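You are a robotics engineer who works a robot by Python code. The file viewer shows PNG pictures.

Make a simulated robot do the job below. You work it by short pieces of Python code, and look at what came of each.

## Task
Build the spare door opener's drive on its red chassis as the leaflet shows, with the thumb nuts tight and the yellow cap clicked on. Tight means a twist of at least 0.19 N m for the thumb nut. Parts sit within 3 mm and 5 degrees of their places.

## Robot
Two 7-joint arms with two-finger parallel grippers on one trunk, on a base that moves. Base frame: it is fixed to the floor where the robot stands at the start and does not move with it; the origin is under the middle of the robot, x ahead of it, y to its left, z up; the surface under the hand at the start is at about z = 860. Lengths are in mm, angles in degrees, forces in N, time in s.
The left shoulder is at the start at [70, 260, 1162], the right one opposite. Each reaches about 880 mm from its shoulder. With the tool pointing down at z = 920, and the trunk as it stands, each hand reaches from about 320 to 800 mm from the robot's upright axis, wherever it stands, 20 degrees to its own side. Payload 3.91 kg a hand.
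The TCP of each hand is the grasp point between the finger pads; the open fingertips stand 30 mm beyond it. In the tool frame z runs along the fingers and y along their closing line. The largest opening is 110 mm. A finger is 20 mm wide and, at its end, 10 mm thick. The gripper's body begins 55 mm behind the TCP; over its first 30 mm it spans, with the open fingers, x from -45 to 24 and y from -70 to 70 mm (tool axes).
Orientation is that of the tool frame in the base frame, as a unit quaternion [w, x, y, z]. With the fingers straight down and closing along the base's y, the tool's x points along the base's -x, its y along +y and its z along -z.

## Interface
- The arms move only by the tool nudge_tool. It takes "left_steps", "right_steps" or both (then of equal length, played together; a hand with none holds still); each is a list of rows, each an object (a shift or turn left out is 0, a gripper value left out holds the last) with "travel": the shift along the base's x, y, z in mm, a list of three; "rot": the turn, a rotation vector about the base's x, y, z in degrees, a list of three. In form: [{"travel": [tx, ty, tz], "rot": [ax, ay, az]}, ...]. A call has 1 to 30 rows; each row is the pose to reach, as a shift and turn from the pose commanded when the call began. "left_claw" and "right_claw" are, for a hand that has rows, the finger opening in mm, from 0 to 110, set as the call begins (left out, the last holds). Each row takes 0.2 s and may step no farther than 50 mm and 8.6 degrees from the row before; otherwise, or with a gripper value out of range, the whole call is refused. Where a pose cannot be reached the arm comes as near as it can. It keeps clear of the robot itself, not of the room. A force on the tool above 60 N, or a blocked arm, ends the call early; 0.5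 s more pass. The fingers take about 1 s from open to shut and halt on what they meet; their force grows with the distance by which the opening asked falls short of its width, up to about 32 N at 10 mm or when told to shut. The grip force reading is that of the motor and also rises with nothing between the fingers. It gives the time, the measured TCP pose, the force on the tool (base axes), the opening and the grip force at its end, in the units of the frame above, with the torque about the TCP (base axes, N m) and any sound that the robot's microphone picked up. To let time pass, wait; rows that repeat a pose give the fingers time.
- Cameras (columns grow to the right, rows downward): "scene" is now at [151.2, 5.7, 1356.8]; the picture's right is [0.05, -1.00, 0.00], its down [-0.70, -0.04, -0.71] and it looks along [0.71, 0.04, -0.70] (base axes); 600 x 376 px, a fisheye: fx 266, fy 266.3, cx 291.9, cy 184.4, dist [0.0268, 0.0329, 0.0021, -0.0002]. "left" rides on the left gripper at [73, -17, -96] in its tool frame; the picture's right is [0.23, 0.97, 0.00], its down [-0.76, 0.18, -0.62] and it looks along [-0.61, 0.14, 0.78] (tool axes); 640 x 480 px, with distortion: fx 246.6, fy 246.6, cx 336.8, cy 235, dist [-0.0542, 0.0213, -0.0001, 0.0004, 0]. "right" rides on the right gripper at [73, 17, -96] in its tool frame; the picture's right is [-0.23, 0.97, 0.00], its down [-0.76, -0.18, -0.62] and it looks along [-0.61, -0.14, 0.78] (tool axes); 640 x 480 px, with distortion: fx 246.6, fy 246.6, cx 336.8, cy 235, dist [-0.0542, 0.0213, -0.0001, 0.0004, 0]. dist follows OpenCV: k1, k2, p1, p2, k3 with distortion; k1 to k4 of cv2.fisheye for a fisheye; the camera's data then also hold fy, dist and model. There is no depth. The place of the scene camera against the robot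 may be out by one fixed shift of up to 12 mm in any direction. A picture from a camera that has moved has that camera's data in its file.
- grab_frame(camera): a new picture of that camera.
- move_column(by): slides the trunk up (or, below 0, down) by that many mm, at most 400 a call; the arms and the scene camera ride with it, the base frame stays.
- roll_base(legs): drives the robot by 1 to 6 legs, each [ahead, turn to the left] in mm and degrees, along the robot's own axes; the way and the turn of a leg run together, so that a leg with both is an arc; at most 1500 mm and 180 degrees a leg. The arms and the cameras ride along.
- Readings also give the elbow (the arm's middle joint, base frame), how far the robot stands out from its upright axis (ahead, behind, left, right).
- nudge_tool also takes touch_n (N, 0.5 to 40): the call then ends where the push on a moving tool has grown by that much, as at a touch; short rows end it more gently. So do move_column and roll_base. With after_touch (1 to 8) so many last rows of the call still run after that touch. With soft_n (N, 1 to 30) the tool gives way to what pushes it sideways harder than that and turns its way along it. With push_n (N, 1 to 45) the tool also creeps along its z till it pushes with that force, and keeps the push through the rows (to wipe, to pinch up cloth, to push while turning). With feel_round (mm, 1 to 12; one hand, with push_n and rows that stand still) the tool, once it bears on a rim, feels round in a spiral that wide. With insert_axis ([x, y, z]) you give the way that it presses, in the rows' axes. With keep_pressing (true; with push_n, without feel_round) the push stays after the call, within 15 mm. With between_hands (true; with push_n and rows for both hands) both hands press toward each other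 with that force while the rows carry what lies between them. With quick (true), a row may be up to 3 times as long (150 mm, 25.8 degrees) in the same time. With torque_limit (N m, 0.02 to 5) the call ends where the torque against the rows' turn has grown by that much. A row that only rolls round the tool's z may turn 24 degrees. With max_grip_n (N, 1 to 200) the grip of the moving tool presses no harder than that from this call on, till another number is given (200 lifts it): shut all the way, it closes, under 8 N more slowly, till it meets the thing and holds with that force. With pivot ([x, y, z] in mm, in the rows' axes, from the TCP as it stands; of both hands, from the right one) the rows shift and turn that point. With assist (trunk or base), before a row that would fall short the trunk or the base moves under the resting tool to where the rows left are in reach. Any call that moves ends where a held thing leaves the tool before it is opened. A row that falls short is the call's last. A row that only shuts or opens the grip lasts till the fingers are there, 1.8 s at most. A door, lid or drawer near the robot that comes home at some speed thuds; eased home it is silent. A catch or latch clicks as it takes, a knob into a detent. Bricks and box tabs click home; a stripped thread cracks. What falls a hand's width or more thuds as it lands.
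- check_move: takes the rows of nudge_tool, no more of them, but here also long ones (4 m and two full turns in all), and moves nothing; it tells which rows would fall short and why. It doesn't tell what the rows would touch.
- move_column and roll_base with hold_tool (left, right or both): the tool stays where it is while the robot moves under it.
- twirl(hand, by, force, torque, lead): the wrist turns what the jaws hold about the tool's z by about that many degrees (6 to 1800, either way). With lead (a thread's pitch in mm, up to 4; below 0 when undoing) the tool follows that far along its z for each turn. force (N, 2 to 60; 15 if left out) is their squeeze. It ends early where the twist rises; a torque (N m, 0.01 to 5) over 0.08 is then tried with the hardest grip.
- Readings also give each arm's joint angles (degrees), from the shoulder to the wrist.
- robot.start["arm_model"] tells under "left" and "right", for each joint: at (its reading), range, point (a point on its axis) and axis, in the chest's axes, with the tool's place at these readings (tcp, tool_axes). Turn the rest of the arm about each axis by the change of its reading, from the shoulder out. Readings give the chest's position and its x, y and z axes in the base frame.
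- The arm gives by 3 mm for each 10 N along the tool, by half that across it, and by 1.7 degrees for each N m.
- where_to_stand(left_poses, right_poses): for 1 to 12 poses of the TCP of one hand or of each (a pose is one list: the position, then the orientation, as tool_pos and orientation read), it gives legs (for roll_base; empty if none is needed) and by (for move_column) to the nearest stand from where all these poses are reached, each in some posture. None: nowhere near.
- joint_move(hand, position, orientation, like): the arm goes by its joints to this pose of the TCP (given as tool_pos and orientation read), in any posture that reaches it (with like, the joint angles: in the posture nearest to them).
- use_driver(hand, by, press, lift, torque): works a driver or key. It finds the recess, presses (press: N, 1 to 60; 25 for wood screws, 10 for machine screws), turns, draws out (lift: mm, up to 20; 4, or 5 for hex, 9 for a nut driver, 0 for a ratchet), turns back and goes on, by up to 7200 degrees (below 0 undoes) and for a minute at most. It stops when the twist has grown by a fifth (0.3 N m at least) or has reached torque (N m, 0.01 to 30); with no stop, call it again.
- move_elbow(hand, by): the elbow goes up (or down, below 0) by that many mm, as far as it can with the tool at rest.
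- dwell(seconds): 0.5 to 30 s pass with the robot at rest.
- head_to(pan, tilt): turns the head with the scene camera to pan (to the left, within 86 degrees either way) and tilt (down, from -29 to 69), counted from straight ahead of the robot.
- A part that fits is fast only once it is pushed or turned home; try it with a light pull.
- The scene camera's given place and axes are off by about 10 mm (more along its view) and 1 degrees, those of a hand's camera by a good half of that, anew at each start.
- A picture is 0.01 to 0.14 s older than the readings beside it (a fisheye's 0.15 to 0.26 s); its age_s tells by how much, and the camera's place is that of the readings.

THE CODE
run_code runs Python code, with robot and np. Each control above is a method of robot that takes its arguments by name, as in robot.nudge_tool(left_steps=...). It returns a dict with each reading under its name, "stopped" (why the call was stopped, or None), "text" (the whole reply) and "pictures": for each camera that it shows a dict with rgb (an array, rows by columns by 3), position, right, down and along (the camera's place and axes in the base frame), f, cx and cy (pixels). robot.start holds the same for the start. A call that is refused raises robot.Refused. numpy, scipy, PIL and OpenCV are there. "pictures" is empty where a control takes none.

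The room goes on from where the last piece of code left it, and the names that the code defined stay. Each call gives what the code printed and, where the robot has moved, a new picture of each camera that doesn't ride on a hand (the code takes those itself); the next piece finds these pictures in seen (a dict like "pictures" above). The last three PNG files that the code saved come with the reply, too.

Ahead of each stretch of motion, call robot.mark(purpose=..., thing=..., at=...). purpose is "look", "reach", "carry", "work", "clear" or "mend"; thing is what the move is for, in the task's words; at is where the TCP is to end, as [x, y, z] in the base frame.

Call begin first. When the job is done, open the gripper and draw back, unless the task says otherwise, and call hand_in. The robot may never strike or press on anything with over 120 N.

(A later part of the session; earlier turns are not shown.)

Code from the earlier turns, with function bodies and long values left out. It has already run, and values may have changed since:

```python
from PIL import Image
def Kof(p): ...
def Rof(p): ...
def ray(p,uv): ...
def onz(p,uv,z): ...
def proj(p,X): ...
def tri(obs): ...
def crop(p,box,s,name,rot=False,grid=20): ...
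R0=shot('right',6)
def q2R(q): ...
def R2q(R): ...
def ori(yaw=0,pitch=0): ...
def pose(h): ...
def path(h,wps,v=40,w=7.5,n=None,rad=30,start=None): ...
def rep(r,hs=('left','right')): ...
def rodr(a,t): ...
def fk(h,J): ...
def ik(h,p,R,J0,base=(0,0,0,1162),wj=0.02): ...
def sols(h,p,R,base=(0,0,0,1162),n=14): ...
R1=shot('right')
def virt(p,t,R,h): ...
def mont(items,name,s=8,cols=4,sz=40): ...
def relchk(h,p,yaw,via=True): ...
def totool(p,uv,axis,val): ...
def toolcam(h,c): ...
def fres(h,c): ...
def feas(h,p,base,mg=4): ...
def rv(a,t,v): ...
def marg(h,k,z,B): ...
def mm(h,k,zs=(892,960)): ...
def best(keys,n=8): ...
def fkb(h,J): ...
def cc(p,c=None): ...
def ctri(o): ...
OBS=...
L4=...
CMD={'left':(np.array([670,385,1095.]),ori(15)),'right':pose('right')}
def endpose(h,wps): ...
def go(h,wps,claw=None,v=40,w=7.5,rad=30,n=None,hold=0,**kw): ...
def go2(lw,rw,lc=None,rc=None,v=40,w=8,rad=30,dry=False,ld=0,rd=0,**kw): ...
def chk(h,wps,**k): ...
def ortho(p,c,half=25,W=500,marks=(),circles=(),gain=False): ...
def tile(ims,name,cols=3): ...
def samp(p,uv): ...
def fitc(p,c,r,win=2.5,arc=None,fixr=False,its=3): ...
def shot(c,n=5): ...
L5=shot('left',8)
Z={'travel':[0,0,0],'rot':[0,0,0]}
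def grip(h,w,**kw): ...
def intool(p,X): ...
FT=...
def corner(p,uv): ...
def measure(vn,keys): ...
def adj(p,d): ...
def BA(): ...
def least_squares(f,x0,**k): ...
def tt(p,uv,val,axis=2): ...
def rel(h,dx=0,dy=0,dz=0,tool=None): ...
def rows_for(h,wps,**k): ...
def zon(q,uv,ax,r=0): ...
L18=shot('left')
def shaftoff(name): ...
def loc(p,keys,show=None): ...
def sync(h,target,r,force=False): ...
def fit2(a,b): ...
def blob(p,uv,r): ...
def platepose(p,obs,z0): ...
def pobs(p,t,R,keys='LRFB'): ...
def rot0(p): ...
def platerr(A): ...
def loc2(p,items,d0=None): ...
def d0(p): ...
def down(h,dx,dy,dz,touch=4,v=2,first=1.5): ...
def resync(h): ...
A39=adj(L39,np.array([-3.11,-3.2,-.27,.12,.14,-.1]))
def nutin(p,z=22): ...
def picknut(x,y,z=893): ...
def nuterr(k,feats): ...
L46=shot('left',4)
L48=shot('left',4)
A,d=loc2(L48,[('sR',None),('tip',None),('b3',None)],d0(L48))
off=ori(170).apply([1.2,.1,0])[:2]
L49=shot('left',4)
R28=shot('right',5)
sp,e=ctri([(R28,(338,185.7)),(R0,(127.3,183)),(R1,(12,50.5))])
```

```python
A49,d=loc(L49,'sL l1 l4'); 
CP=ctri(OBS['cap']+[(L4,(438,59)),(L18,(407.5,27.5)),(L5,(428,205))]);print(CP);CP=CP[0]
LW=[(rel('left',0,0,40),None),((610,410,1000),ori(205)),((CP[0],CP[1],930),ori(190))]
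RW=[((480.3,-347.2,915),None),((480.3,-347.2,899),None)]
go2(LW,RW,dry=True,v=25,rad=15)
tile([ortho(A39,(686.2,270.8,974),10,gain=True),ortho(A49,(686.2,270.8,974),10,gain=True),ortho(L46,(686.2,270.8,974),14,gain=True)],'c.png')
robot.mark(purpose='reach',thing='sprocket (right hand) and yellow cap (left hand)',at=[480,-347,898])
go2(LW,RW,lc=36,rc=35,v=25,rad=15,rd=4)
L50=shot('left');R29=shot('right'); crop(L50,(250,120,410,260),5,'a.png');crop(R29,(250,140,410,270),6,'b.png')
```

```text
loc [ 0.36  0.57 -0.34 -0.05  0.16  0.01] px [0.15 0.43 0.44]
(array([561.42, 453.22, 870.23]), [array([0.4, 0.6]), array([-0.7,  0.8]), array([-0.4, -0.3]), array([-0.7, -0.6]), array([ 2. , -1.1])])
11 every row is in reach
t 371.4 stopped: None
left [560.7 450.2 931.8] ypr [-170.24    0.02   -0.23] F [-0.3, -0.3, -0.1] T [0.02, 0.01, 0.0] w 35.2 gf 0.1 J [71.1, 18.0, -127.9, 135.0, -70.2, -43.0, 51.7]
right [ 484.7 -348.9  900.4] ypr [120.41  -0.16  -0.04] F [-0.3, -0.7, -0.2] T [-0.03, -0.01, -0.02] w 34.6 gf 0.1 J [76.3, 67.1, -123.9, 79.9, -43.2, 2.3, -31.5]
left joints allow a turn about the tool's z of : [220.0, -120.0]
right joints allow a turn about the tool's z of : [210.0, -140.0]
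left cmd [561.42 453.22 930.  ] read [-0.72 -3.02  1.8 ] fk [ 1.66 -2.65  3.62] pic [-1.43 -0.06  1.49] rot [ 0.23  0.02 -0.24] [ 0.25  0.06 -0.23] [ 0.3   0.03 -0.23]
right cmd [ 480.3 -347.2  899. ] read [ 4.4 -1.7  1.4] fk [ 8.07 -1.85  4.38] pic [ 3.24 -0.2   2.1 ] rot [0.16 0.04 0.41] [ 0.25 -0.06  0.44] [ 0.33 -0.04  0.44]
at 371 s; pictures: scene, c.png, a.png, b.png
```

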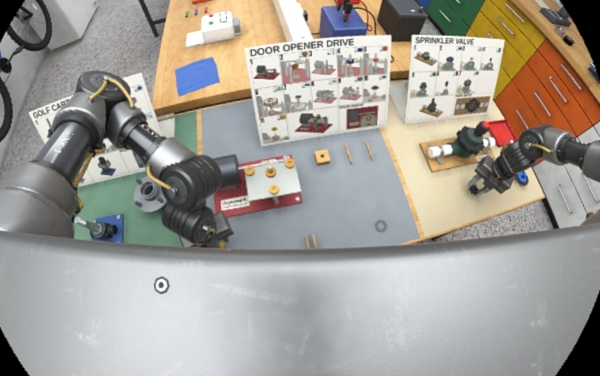

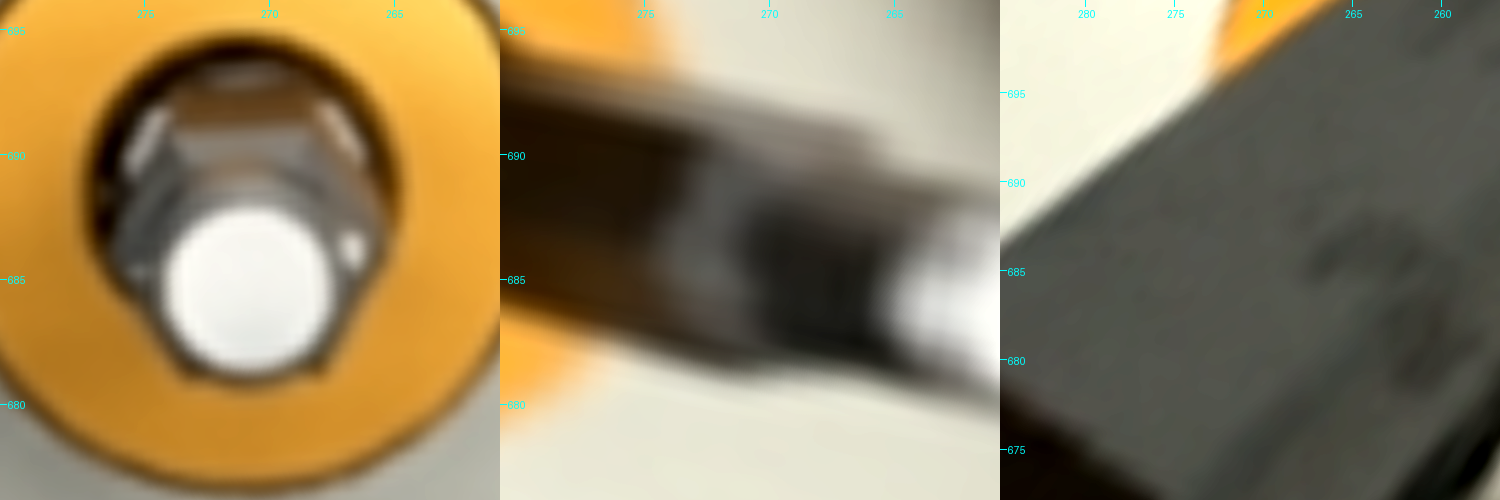

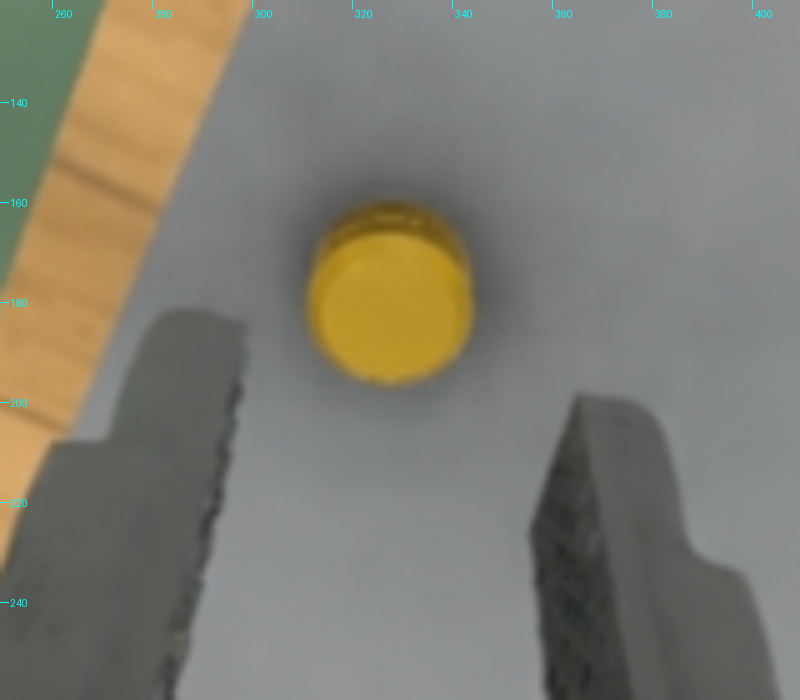

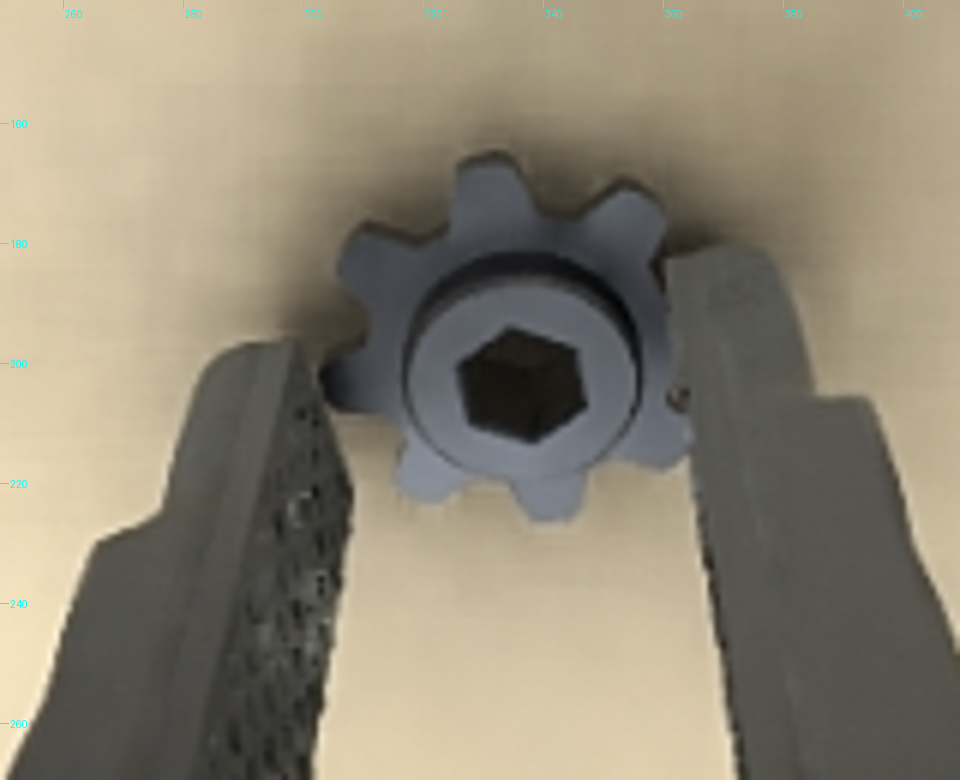

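```python
for z in (868,871,874): print(z,fitc(R28,onz(cc(R28),(338,185.7),z),11,win=1.2,arc=[(-170,30)])[3],fitc(R29,onz(cc(R29),(336.5,203.5),z),11,win=1.2,arc=[(-170,30)])[3])
hubc=tt(R29,[(336.6,203.6)],28)[0]; print(hubc)
for z in (32,34,36): print(z,tt(R29,[(331,166.5),(341,226.3),(308.5,180.3),(362.5,215.5),(357.5,173),(318.3,221.8)],z).mean(0))
c=fitc(L50,onz(cc(L50),(328,181),868.5),10,arc=[(90,310)],win=1.5); print(c)
go2([((c[0],c[1],890.5),None)],[(rel('right',dz=-2.8,tool=hubc[:2]*.8),None)],rc=30,v=15)
L51=shot('left');R30=shot('right'); crop(L51,(250,140,410,260),5,'a.png');crop(R30,(250,140,410,270),6,'b.png')
c=fitc(L51,c[:3],10,arc=[(90,310)]); print(c,intool(L51,c))
```

```text
868 11.148011510949816 11.165490369002837
871 10.94397513400061 10.895004706150878
874 10.736843609113624 10.62014552349762
[ 0.54  2.33 28.  ]
32 [ 1.34  2.5  32.  ]
34 [ 0.21  2.24 34.  ]
36 [-0.93  1.98 36.  ]
[560.66 454.53 868.5   10.93   0.06]
t 372.5 stopped: None
left [562.2 452.7 891.1] ypr [-170.13    0.02   -0.23] F [-0.3, 0.6, 0.1] T [-0.02, -0.04, -0.01] w 35.2 gf 0.1 J [65.8, 21.3, -128.0, 127.0, -63.9, -45.3, 39.2]
right [ 481.9 -348.7  898.3] ypr [120.41  -0.21  -0.14] F [0.5, -0.1, -0.8] T [0.04, 0.01, 0.0] w 29.2 gf 0.1 J [75.6, 67.1, -123.9, 79.4, -42.5, 2.5, -31.7]
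left joints allow a turn about the tool's z of : [210.0, -130.0]
right joints allow a turn about the tool's z of : [210.0, -140.0]
left cmd [560.66 454.53 890.5 ] read [ 1.54 -1.83  0.6 ] fk [ 3.63 -1.25  1.18] pic [ 1.01  0.31 -0.59] rot [ 0.23  0.02 -0.13] [ 0.36  0.06 -0.03] [ 0.36  0.16 -0.05]
right cmd [ 478.91 -348.51  896.2 ] read [ 2.99 -0.19  2.1 ] fk [ 6.74 -1.97  3.5 ] pic [3.04 0.52 2.06] rot [ 0.26 -0.02  0.41] [ 0.27 -0.1   0.33] [ 0.31 -0.07  0.32]
[558.35 453.22 868.5   10.92   0.09] [-2.51  0.89 22.  ]
at 372 s; pictures: scene, a.png, b.png
```

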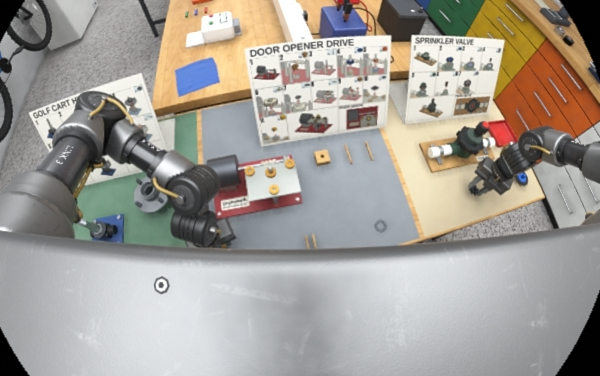

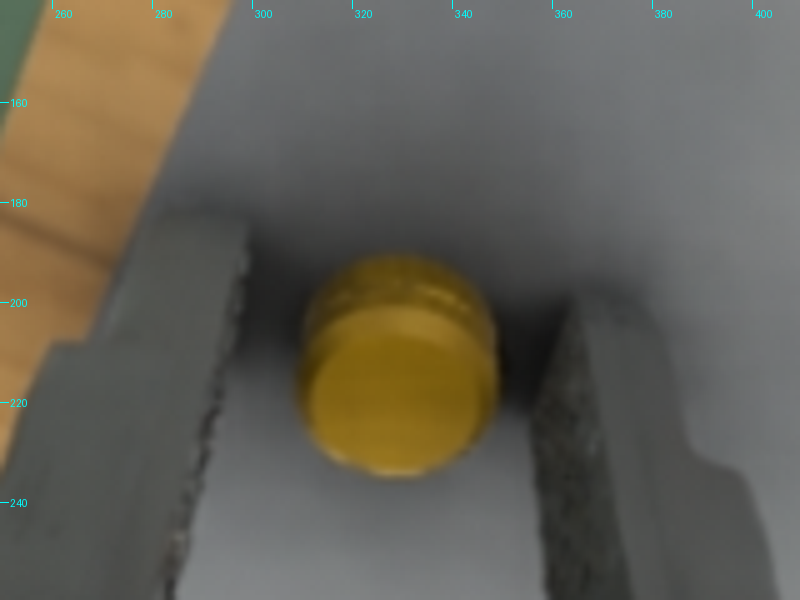

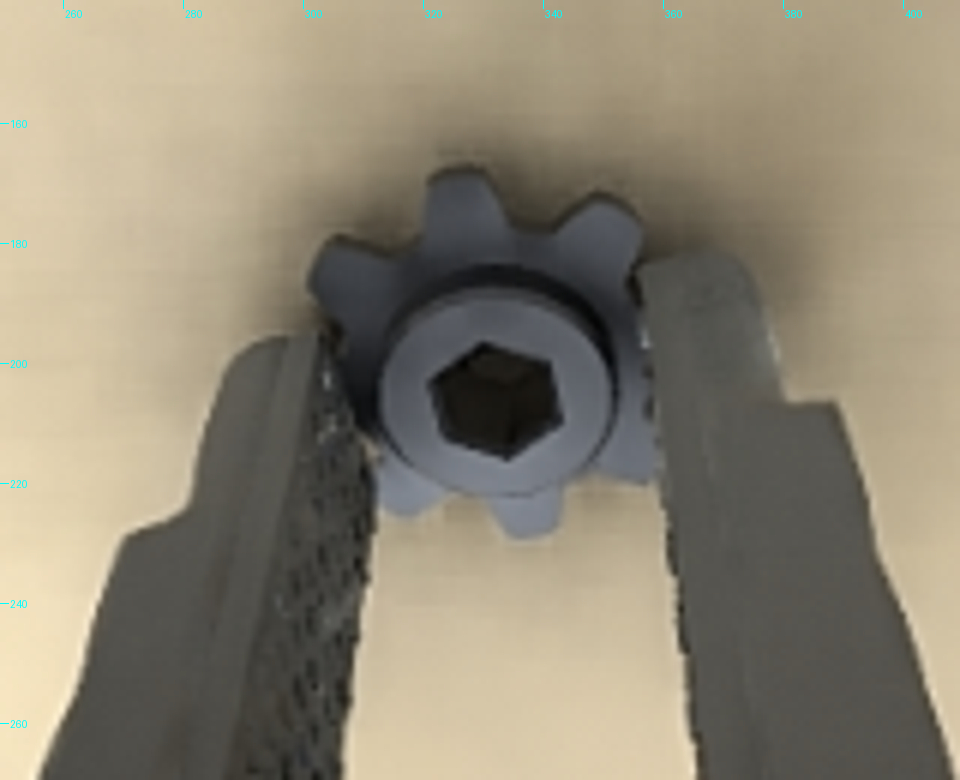

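```python
b=tt(L51,[(329.7,190.5)],32)[0]; u=np.array([71.4,-12.7]);u/=np.linalg.norm(u); ec=b[:2]-10.6*u; print(ec,tt(L51,[(329,220)],19),tt(L51,[(329,220)],21))
r=go2([(rel('left',tool=(-1.9,.8)),None)],[(rel('right',dz=-1.2,tool=(0,-.2)),None)],lc=0,rc=0,v=1.1)
L52=shot('left',4);R31=shot('right',4); crop(L52,(250,140,410,260),5,'c.png')
assert 20<r['right_grip_width']<25 and 19<r['left_grip_width']<24
robot.mark(purpose='carry',thing='sprocket',at=[686,271,999])
go2([(rel('left',0,0,45),None),((650,470,1010),ori(180))],[(rel('right',0,0,130),None),((540,-50,1040),ori(135)),((686,270.7,1042),ori(153)),((686,270.7,1028),None)],v=38,rad=18)
R32=shot('right',4); crop(R32,(220,110,460,280),5,'a.png'); A,d=loc2(R32,[('sR',None),('sL',None),('b3',None)],d0(R32)); print(A['tcp'])
```

```text
[-1.93  0.47] [[-1.97  0.78 19.  ]] [[-3.32  1.03 21.  ]]
t 373.2 stopped: None
left [558.5 452.4 891.7] ypr [-170.13    0.02   -0.23] F [0.9, 0.7, 0.1] T [-0.01, -0.01, 0.01] w 21.1 gf 32.0 J [65.6, 20.6, -128.1, 127.1, -64.3, -45.6, 40.1]
right [ 481.5 -348.7  898. ] ypr [120.41  -0.21  -0.14] F [0.3, -0.7, 3.8] T [-0.05, -0.01, -0.02] w 22.3 gf 31.8 J [75.5, 67.1, -123.9, 79.4, -42.4, 2.5, -31.8]
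left joints allow a turn about the tool's z of : [210.0, -130.0]
right joints allow a turn about the tool's z of : [210.0, -140.0]
left cmd [558.93 453.41 890.5 ] read [-0.43 -1.01  1.2 ] fk [ 2.61 -2.18  1.02] pic [-0.36  1.6  -0.05] rot [ 0.23  0.02 -0.13] [ 0.29  0.01 -0.16] [ 0.39  0.03 -0.07]
right cmd [ 479.08 -348.41  895.  ] read [ 2.42 -0.29  3.  ] fk [ 6.2  -1.83  4.14] pic [2.4  0.47 3.02] rot [ 0.26 -0.02  0.41] [ 0.29 -0.1   0.43] [ 0.28 -0.1   0.32]
t 378.2 stopped: None
left [ 652.   469.3 1008.5] ypr [179.66   0.     0.  ] F [0.8, 0.4, -0.7] T [0.02, 0.03, 0.0] w 21.1 gf 31.1 J [87.1, 32.6, -122.0, 136.4, -67.2, -25.4, 25.6]
right [ 687.7  269.4 1029.6] ypr [153.4   -0.03  -0.11] F [-0.4, -0.2, -1.0] T [0.03, -0.02, -0.01] w 22.3 gf 31.7 J [90.1, -10.6, -112.1, 92.9, -67.8, -1.0, 23.4]
left joints allow a turn about the tool's z of : [190.0, -140.0]
right joints allow a turn about the tool's z of : [150.0, -200.0]
right cmd [ 686.   270.7 1028. ] read [ 1.7 -1.3  1.6] fk [ 3.71 -3.46  1.73] pic [ 0.57 -2.43  0.15] rot [ 0.11 -0.03  0.4 ] [ 0.1  -0.02  0.44] [ 0.09 -0.13  0.38]
loc [ 2.2  -2.63  1.31  0.05 -0.09  0.4 ] px [0.04 0.03 0.09]
[ 688.2   268.07 1029.31]
at 378 s; pictures: scene, c.png, a.png, b.png
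```

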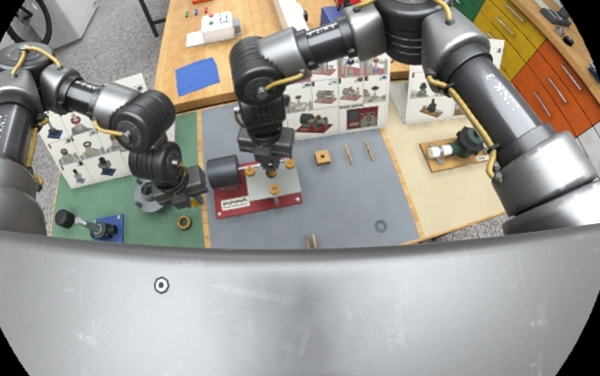

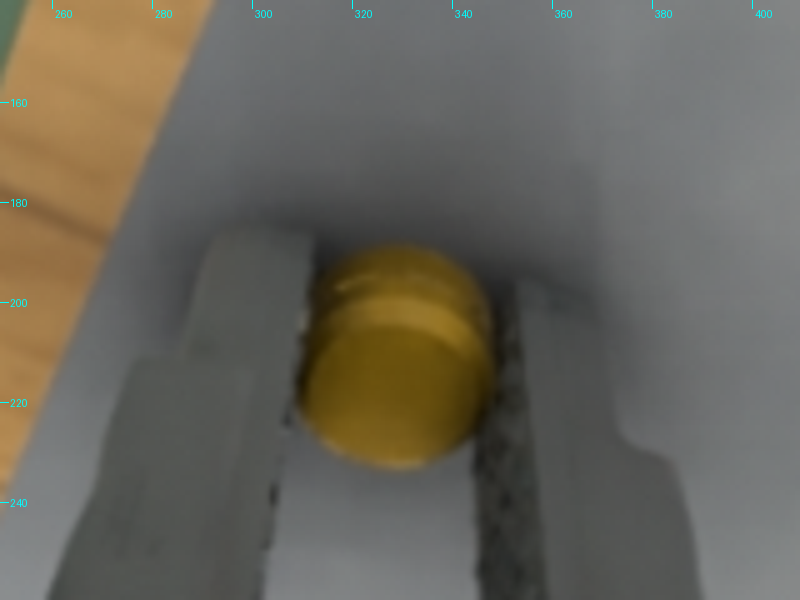

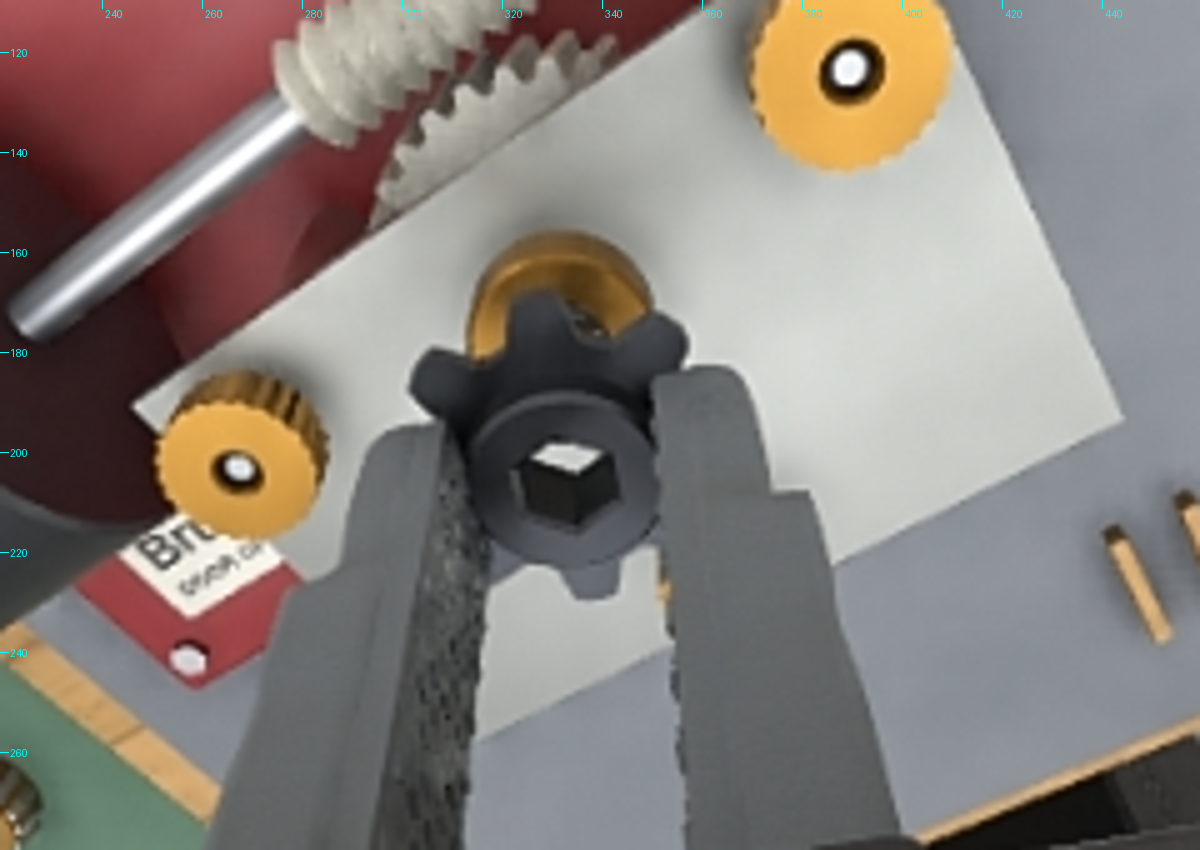

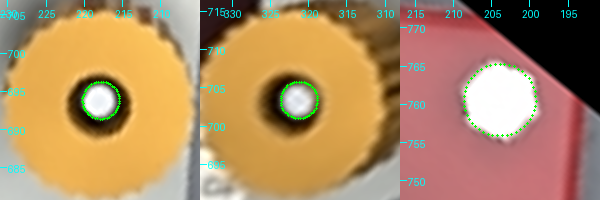

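```python
sc=tt(R32,[(332.6,206.3)],27)[0]; print(sc)
def sperr():
    p=shot('right',3); A,d=loc2(p,[('sR',None),('sL',None),('b3',None)],d0(p)); e=(FT['tip'][:3]-A['tcp']-A['R'].apply(sc+[0,0,13]))[:2]; print('err',e,'z',A['tcp'][2]); crop(p,(270,140,400,260),7,'a.png',grid=10); return e
go('right',[(rel('right',-1.2,2.0,-4.5),None)],n=2)
e=sperr(); assert np.linalg.norm(e)<2.2
down('right',e[0]*.8,e[1]*.8,-30,touch=5,v=2.5)
e=sperr()
```

```text
[-0.13 -0.21 27.  ]
t 379.0 stopped: None
right [ 687.1  270.7 1025.8] ypr [153.4   -0.03  -0.11] F [1.4, 0.0, -1.2] T [0.0, -0.02, 0.01] w 22.3 gf 31.6 J [89.6, -11.1, -112.3, 92.1, -67.7, -1.2, 23.2]
right joints allow a turn about the tool's z of : [150.0, -210.0]
right cmd [ 684.8  272.7 1023.5] read [ 2.3 -2.   2.3] fk [ 5.22 -2.44  2.48] pic [ 2.9  -0.18  1.78] rot [ 0.11 -0.03  0.4 ] [ 0.1  -0.03  0.4 ] [ 0.12 -0.02  0.37]
loc [ 3.52 -1.42  1.64  0.05 -0.13  0.32] px [0.31 0.27 0.17]
err [-2.2  -0.62] z 1025.1410654125516
Traceback (most recent call last):
  File "code101", line 6, in <module>
    e=sperr(); assert np.linalg.norm(e)<2.2
                      ^^^^^^^^^^^^^^^^^^^^^
AssertionError
at 379 s; pictures: scene, b.png, a.png
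```

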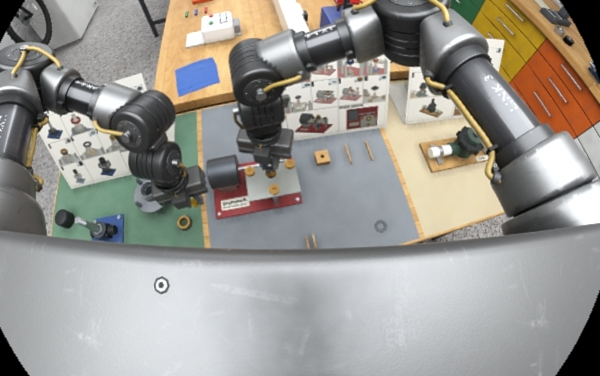

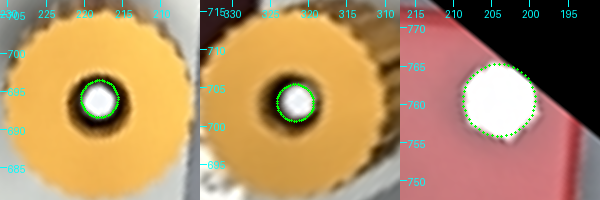

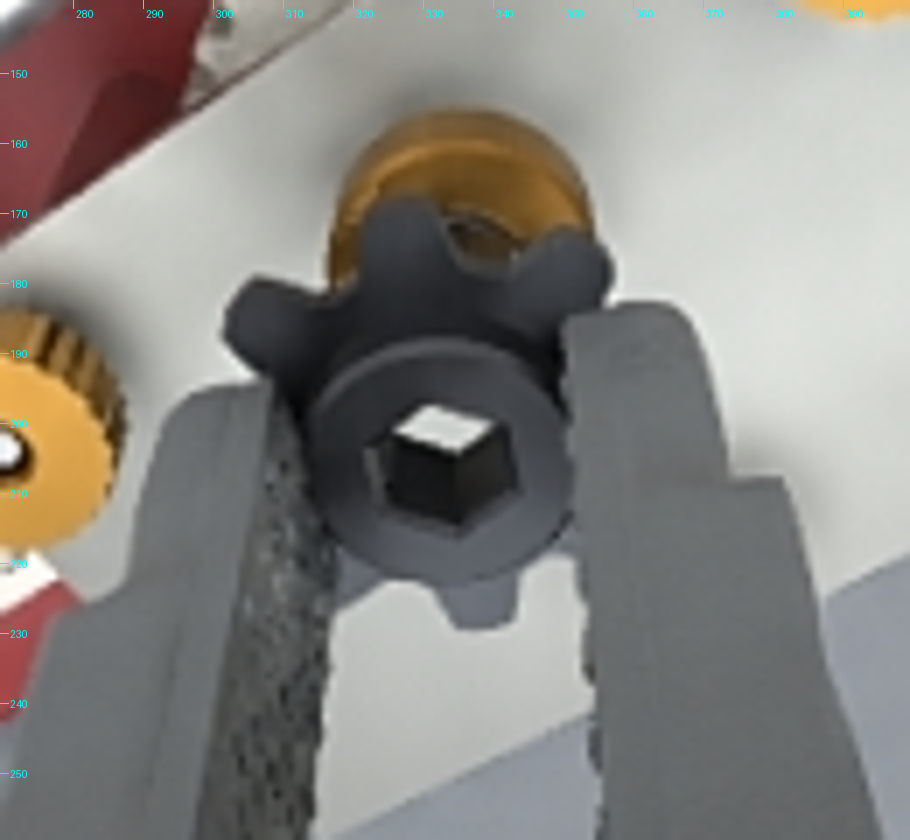

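```python
down('right',-2.0,-.4,-31,touch=5,v=2.5)
e=sperr()
```

```text
t 382.0 stopped: stopped in row 13 (right hand): the force on the tool changed by as much as was asked; the commanded pose now lies on the row's line, as far along as the tool got
right [686.7 270.6 999.9] ypr [153.4   -0.03  -0.11] F [0.5, 0.7, 0.5] T [0.03, 0.01, 0.0] w 22.3 gf 32.0 J [86.8, -11.5, -114.2, 90.0, -66.3, -3.1, 21.6]
right joints allow a turn about the tool's z of : [150.0, -200.0]
stopped in row 13 (right hand) : the force on the tool changed by as much as was asked; the commanded pose now lies on the row's line, as far along as the tool got
right resync, off by [ 3.9 -1.7  7.4] 0.4
went -25.293334414349033
right cmd [682.8  272.3  998.21] read [ 3.9  -1.7   1.69] fk [ 5.51 -2.06  3.08] pic [ 2.09 -0.88  2.94] rot [ 0.11 -0.03  0.4 ] [0.14 0.02 0.47] [0.14 0.02 0.41]
loc [ 3.94 -1.79  2.42  0.07 -0.1   0.43] px [0.17 0.08 0.17]
err [-0.61  0.13] z 1000.6232887718431
at 382 s; pictures: scene, b.png, a.png
```

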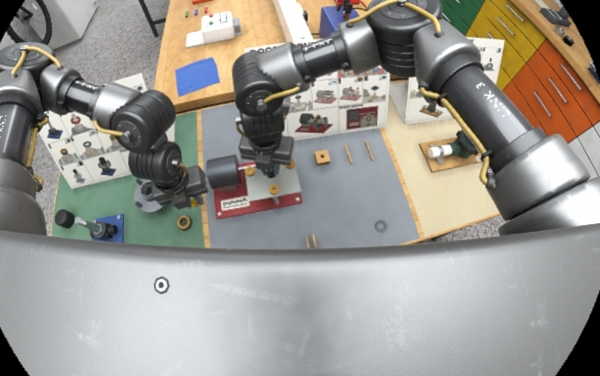

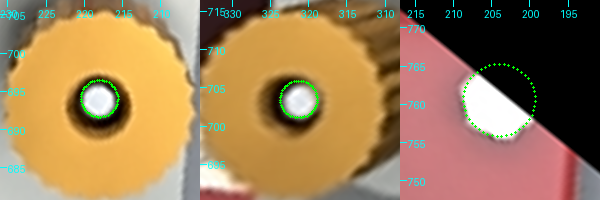

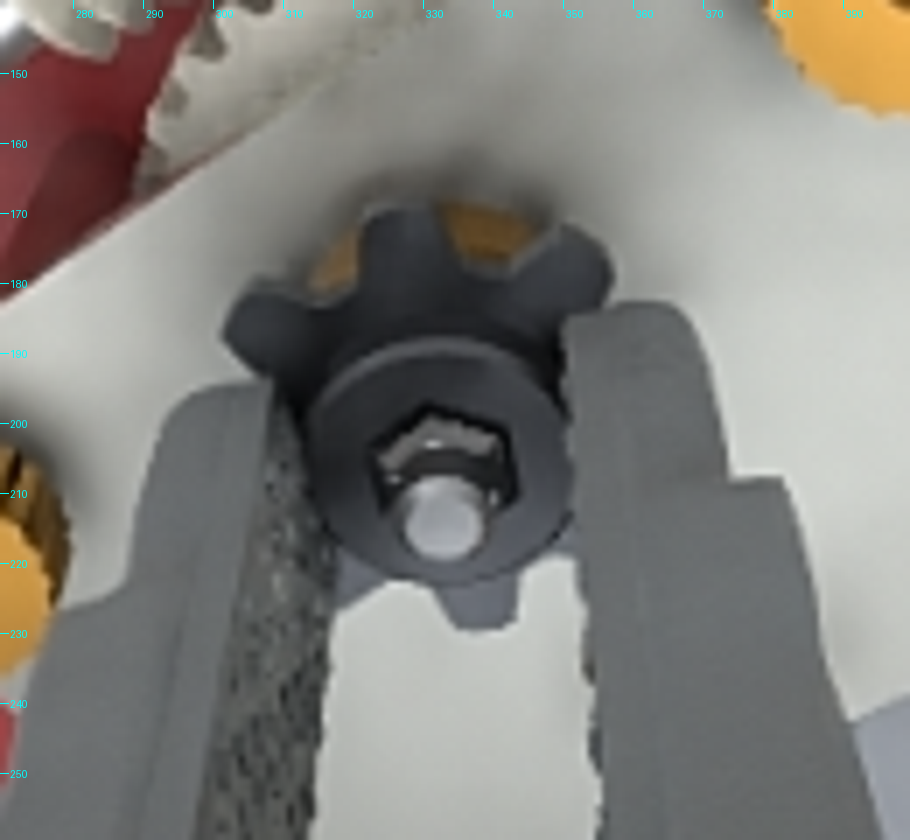

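```python
robot.mark(purpose='clear',thing='sprocket',at=[600,70,1070])
grip('right',34)
R33=shot('right',3); A,d=loc2(R33,[('sR',None),('sL',None)],d0(R33)); tipnow=fitc(A,FT['tip'][:3],3.05); print(tipnow)
robot.mark(purpose='carry',thing='yellow cap',at=[686,271,1008])
go2([((670,400,1035),None),((686.5,271,1035),ori(175)),((686.5,271,1022),None)],[(rel('right',0,0,50),None),((600,70,1070),ori(115))],v=32,rad=15,ld=3)
L53=shot('left',4); crop(L53,(220,110,460,280),5,'a.png'); A,d=loc2(L53,[('sR',None),('sL',None),('b3',None)],d0(L53)); print(A['tcp'])
print(tt(L52,[(328.6,218.3)],18.5),tt(L52,[(329.5,188.4)],32.3)[0][:2]-10.6*u)
```

```text
t 382.6 stopped: None
right [ 685.1  271.  1000.1] ypr [153.4   -0.03  -0.11] F [-1.0, -0.4, 0.5] T [-0.03, -0.01, 0.01] w 33.7 gf 0.0 J [86.8, -11.5, -114.2, 90.2, -66.3, -3.3, 21.8]
left_mean force : [-0.22, -0.25, -0.21]
right_mean force : [0.16, -0.1, 0.63]
right joints allow a turn about the tool's z of : [150.0, -200.0]
right cmd [682.8  272.3  998.21] read [ 2.3  -1.3   1.89] fk [ 5.   -1.88  3.09] pic [ 0.3  -0.16  2.83] rot [ 0.11 -0.03  0.4 ] [ 0.14 -0.1   0.45] [-0.04 -0.03  0.39]
loc [ 3.89 -1.87  3.07  0.06 -0.07  0.36] px [0.12 0.16]
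[686.38 270.68 982.     3.09   0.08]
t 385.1 stopped: None
left [ 688.8  271.7 1020.2] ypr [174.84   0.22  -0.12] F [0.9, 0.5, -0.3] T [-0.01, 0.03, 0.01] w 21.1 gf 31.7 J [89.0, 5.8, -113.2, 108.5, -68.3, -8.3, 22.7]
right [ 603.8   67.6 1073.2] ypr [115.32  -0.5   -0.36] F [0.4, 0.2, 0.5] T [0.02, 0.04, 0.03] w 33.7 gf 0.1 J [96.9, 22.5, -114.0, 127.7, -68.6, -7.8, 60.5]
left joints allow a turn about the tool's z of : [200.0, -150.0]
right joints allow a turn about the tool's z of : [110.0, -230.0]
left cmd [ 686.5  271.  1022. ] read [ 2.3  0.7 -1.8] fk [ 4.62  0.46 -1.56] pic [ 2.77  3.03 -3.34] rot [ 0.1  -0.23 -0.16] [ 0.14 -0.24 -0.11] [ 0.14 -0.25 -0.21]
loc [ 3.5   1.09 -2.16  0.22 -0.21 -0.12] px [0.23 0.08 0.31]
[ 690.    272.09 1019.84]
[[-0.61  0.28 18.5 ]] [-0.85  0.11]
at 385 s; pictures: scene, a.png, b.png
```

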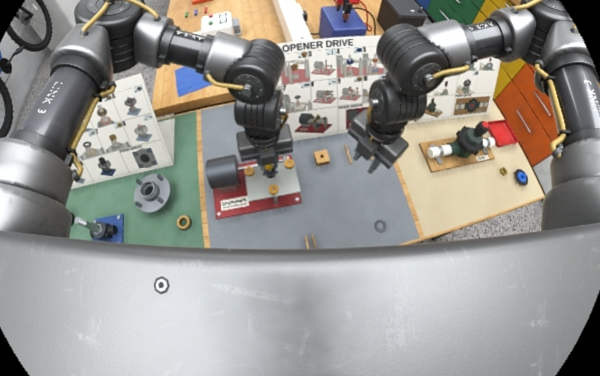

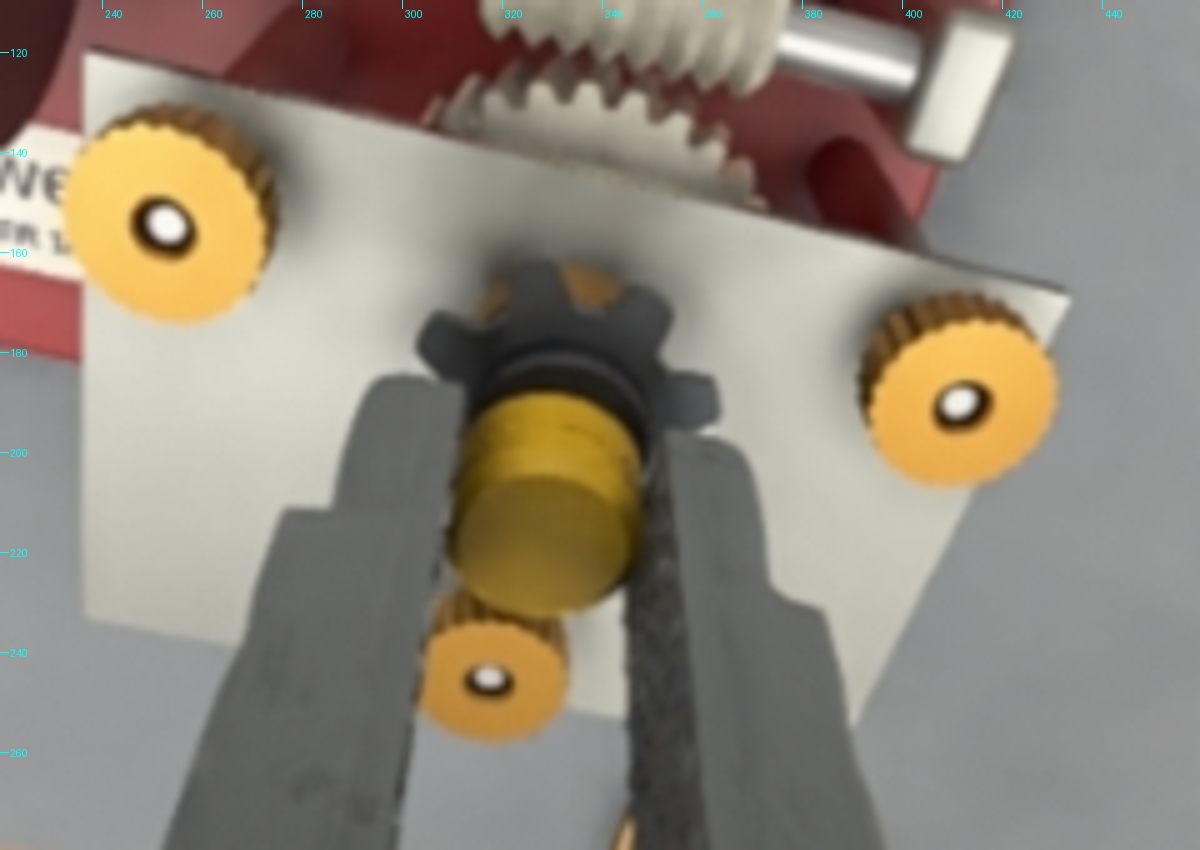

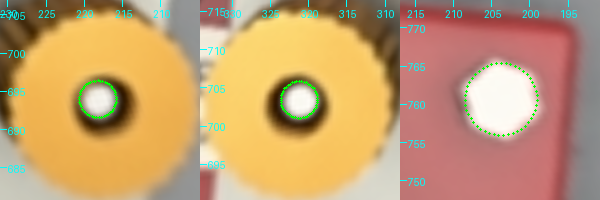

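```python
def caperr():
    p=shot('left',3); A,d=loc2(p,[('sR',None),('sL',None),('sF',None)],d0(p)); e=(np.array([686.3,270.8,0])-A['tcp']-A['R'].apply([-.5,.15,32]))[:2]; print('err',e,'z',A['tcp'][2]); crop(p,(280,150,380,260),7,'a.png',grid=10); return e,p
go('left',[(rel('left',-2.6,-.8,-2.5),None)],n=2)
e,p=caperr(); assert np.linalg.norm(e)<2.4
down('left',e[0]*.8,e[1]*.8,-13,touch=5,v=1.8,first=1)
e,L54=caperr()
```

```text
t 385.8 stopped: None
left [ 685.9  270.9 1016.8] ypr [174.84   0.34  -0.13] F [1.3, -0.1, -0.2] T [-0.01, 0.04, 0.01] w 21.1 gf 31.7 J [88.6, 5.4, -113.3, 108.4, -68.2, -8.7, 23.0]
left joints allow a turn about the tool's z of : [200.0, -150.0]
left cmd [ 683.9  270.2 1019.5] read [ 2.   0.7 -2.7] fk [ 4.26 -0.53 -1.88] pic [ 2.13  1.26 -2.89] rot [ 0.1  -0.35 -0.16] [ 0.07 -0.22 -0.1 ] [ 0.14 -0.21 -0.08]
loc [ 3.1   0.61 -1.99  0.14 -0.2  -0.05] px [0.44 0.21 0.5 ]
err [-0.3   0.02] z 1017.5052555713646
t 387.9 stopped: stopped in row 8 (left hand): the force on the tool changed by as much as was asked; the commanded pose now lies on the row's line, as far along as the tool got
left [ 685.2  269.2 1006.4] ypr [174.84   0.34  -0.13] F [0.3, 0.3, 1.0] T [0.05, -0.02, 0.02] w 21.1 gf 31.9 J [87.6, 5.2, -113.8, 107.4, -67.8, -9.5, 22.2]
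left joints allow a turn about the tool's z of : [200.0, -150.0]
stopped in row 8 (left hand) : the force on the tool changed by as much as was asked; the commanded pose now lies on the row's line, as far along as the tool got
left resync, off by [ 1.54 -1.02 -0.1 ] 0.4
went -9.45223473533133
left cmd [ 683.66  270.22 1010.05] read [ 1.54 -1.02 -3.65] fk [ 4.68 -1.13 -0.93] pic [ 1.94  1.23 -2.43] rot [ 0.1  -0.35 -0.16] [ 0.07 -0.28 -0.15] [ 0.26 -0.26 -0.15]
loc [ 3.33  0.01 -1.3   0.16 -0.25 -0.14] px [0.2  0.11 0.33]
err [-0.33  0.6 ] z 1008.7489645823214
at 388 s; pictures: scene, b.png, a.png
```

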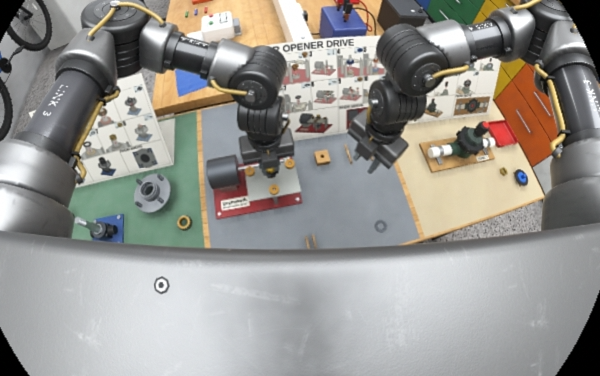

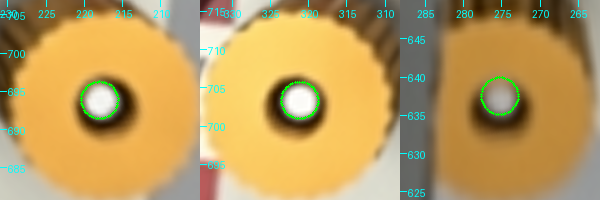

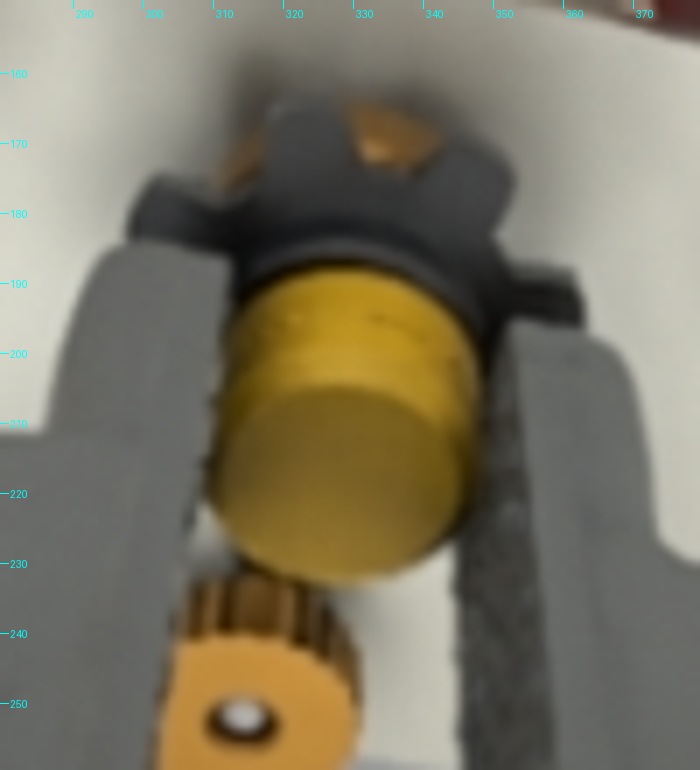

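```python
robot.mark(purpose='work',thing='yellow cap',at=[686,271,1006])
keep=CMD['left']
r=rep(robot.nudge_tool(left_steps=[Z]*4,push_n=22),('left',)); print(r['text'][-300:])
resync('left'); e,L55=caperr()
```

```text
t 388.9 stopped: None
left [ 686.5  269.6 1008. ] ypr [174.84   0.34  -0.13] F [0.3, 1.7, 21.9] T [0.09, 0.07, 0.0] w 21.1 gf 32.2 J [87.3, 5.2, -113.9, 106.8, -67.8, -9.6, 21.6]
left_mean force : [0.62, 2.13, 15.78]
right_mean force : [0.03, -0.05, -0.16]
left joints allow a turn about the tool's z of : [200.0, -150.0]
heard : snap
.0]
trunk travel left (down, up): [-906.0, 34.0]
robot x, y, heading: [278.1, 331.8, -16.4]
stands out: [510.0, 284.0, 338.0, 451.0]
chest position: [272.0, 334.2, 1396.2]
chest axes: [[0.959, -0.2835, 0.0014], [0.2835, 0.959, -0.0001], [-0.0013, 0.0005, 1.0]]
head pan, tilt: [0.0, 67.1]
heard: snap
left cmd [ 686.88  269.86 1007.84] read [-0.38 -0.26  0.16] fk [ 3.28 -0.74 -1.26] pic [-1.57  0.83 -1.27] rot [0. 0. 0.] [ 0.08  0.01 -0.04] [ 0.09 -0.04 -0.03]
loc [ 0.32  0.5  -0.64  0.09  0.01  0.04] px [0.14 0.05 0.23]
err [-0.58  0.44] z 1007.2027966333263
at 389 s; pictures: scene, b.png, a.png
```

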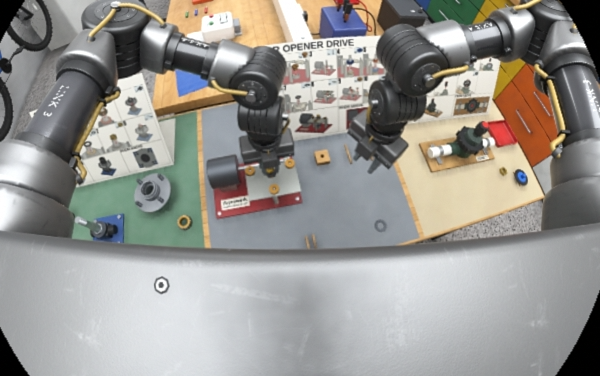

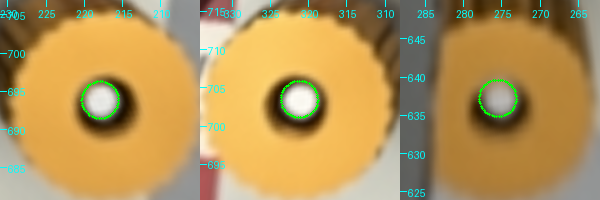

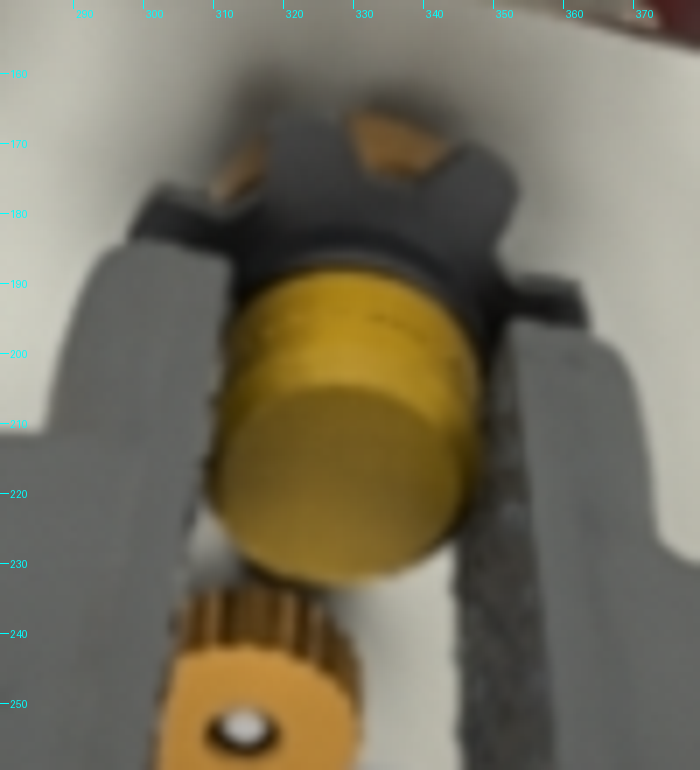

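```python
robot.mark(purpose='work',thing='yellow cap',at=[686,271,1011])
r=go('left',[(rel('left',0,0,4.5),None)],v=1,touch_n=3.5,hold=2)
L56=shot('left',4); tile([Image.fromarray(p['rgb'][110:270,270:400]).resize((650,800),Image.BICUBIC) for p in (L55,L56)],'a.png')
```

```text
t 390.5 stopped: None
left [ 686.7  269.8 1008. ] ypr [174.84   0.23   0.1 ] F [0.0, -0.6, 10.9] T [0.03, 0.09, -0.01] w 21.1 gf 32.2 J [87.3, 5.4, -113.8, 107.1, -67.7, -9.7, 21.7]
left_mean force : [-0.1, -0.54, 10.12]
right_mean force : [-0.1, -0.26, 0.22]
left joints allow a turn about the tool's z of : [200.0, -150.0]
left cmd [ 686.88  269.86 1012.34] read [-0.18 -0.06 -4.34] fk [ 2.62 -0.42 -5.22] pic [-1.35  1.06 -5.72] rot [-0.22  0.12 -0.  ] [-0.13  0.1   0.  ] [-0.02  0.07 -0.04]
at 391 s; pictures: scene, a.png
```

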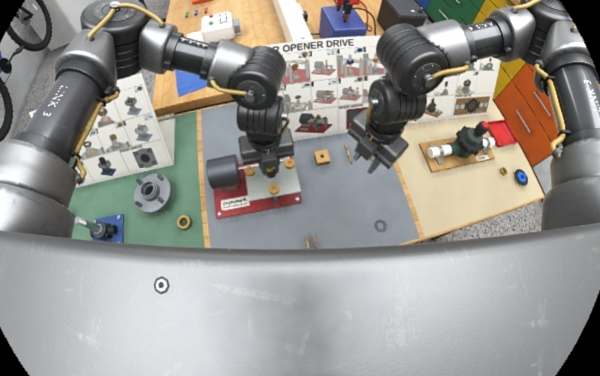

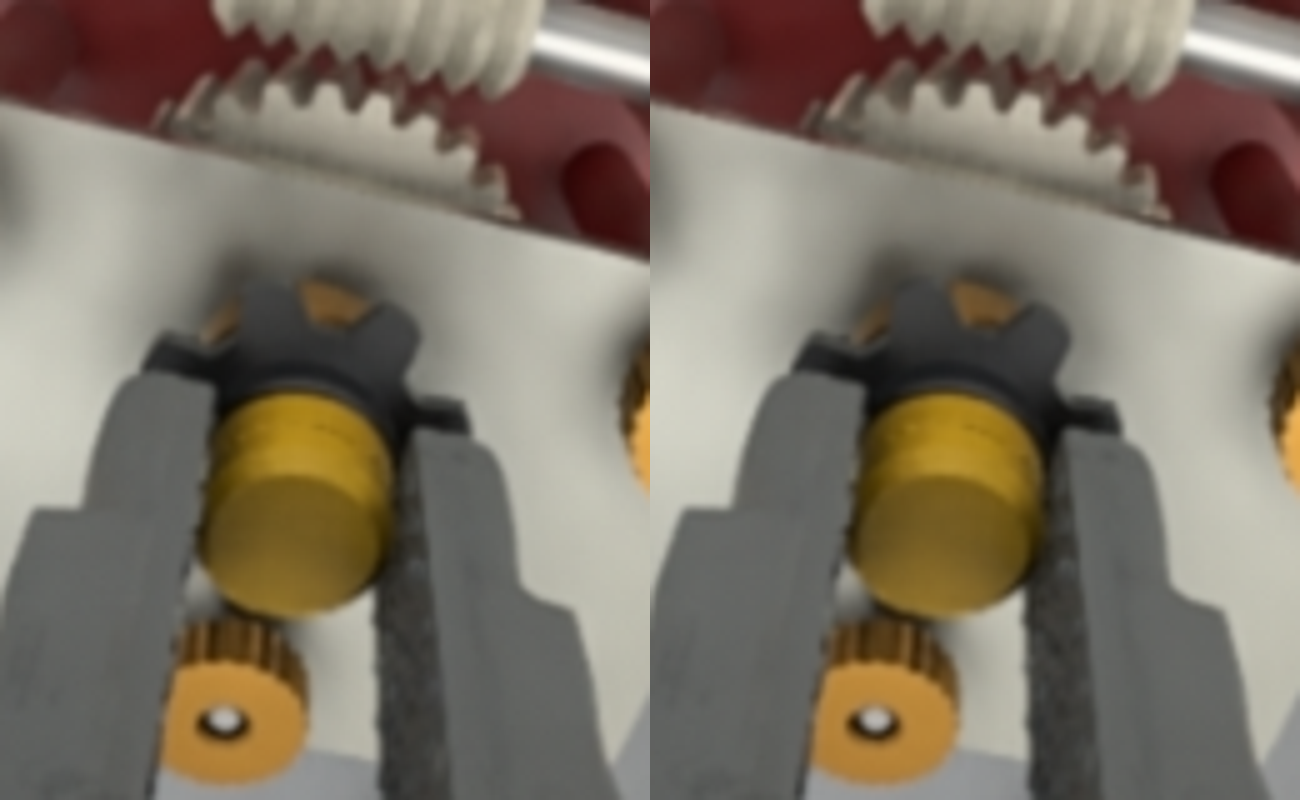

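```python
CMD['left']=(np.array([686.9,269.9,1003.8]),CMD['left'][1])
r=go('left',[(rel('left',0,0,7),None)],v=1.4,touch_n=14,hold=3)
L57=shot('left',4); tile([Image.fromarray(p['rgb'][110:270,270:400]).resize((650,800),Image.BICUBIC) for p in (L56,L57)],'a.png')
A,d=loc2(L57,[('sR',None),('sL',None),('sF',None)],d0(L57)); print(A['tcp'])
```

```text
t 392.3 stopped: None
left [ 686.5  271.3 1009. ] ypr [174.84   0.11  -0.01] F [0.9, -0.5, -2.3] T [-0.02, 0.0, -0.03] w 21.1 gf 32.0 J [87.6, 5.5, -113.6, 107.4, -68.0, -9.5, 22.0]
left_mean force : [-0.29, -0.1, -2.77]
right_mean force : [0.06, 0.19, 0.01]
left joints allow a turn about the tool's z of : [200.0, -150.0]
left cmd [ 686.9  269.9 1010.8] read [-0.4  1.4 -1.8] fk [ 3.2   0.23 -0.91] pic [-0.32  1.58 -2.68] rot [-0.1   0.23 -0.  ] [-0.04  0.02  0.09] [ 0.05  0.15 -0.08]
loc [ 1.19  1.32 -1.25 -0.01  0.16  0.06] px [0.2  0.09 0.3 ]
[ 688.09  271.22 1009.55]
at 392 s; pictures: scene, a.png, b.png
```

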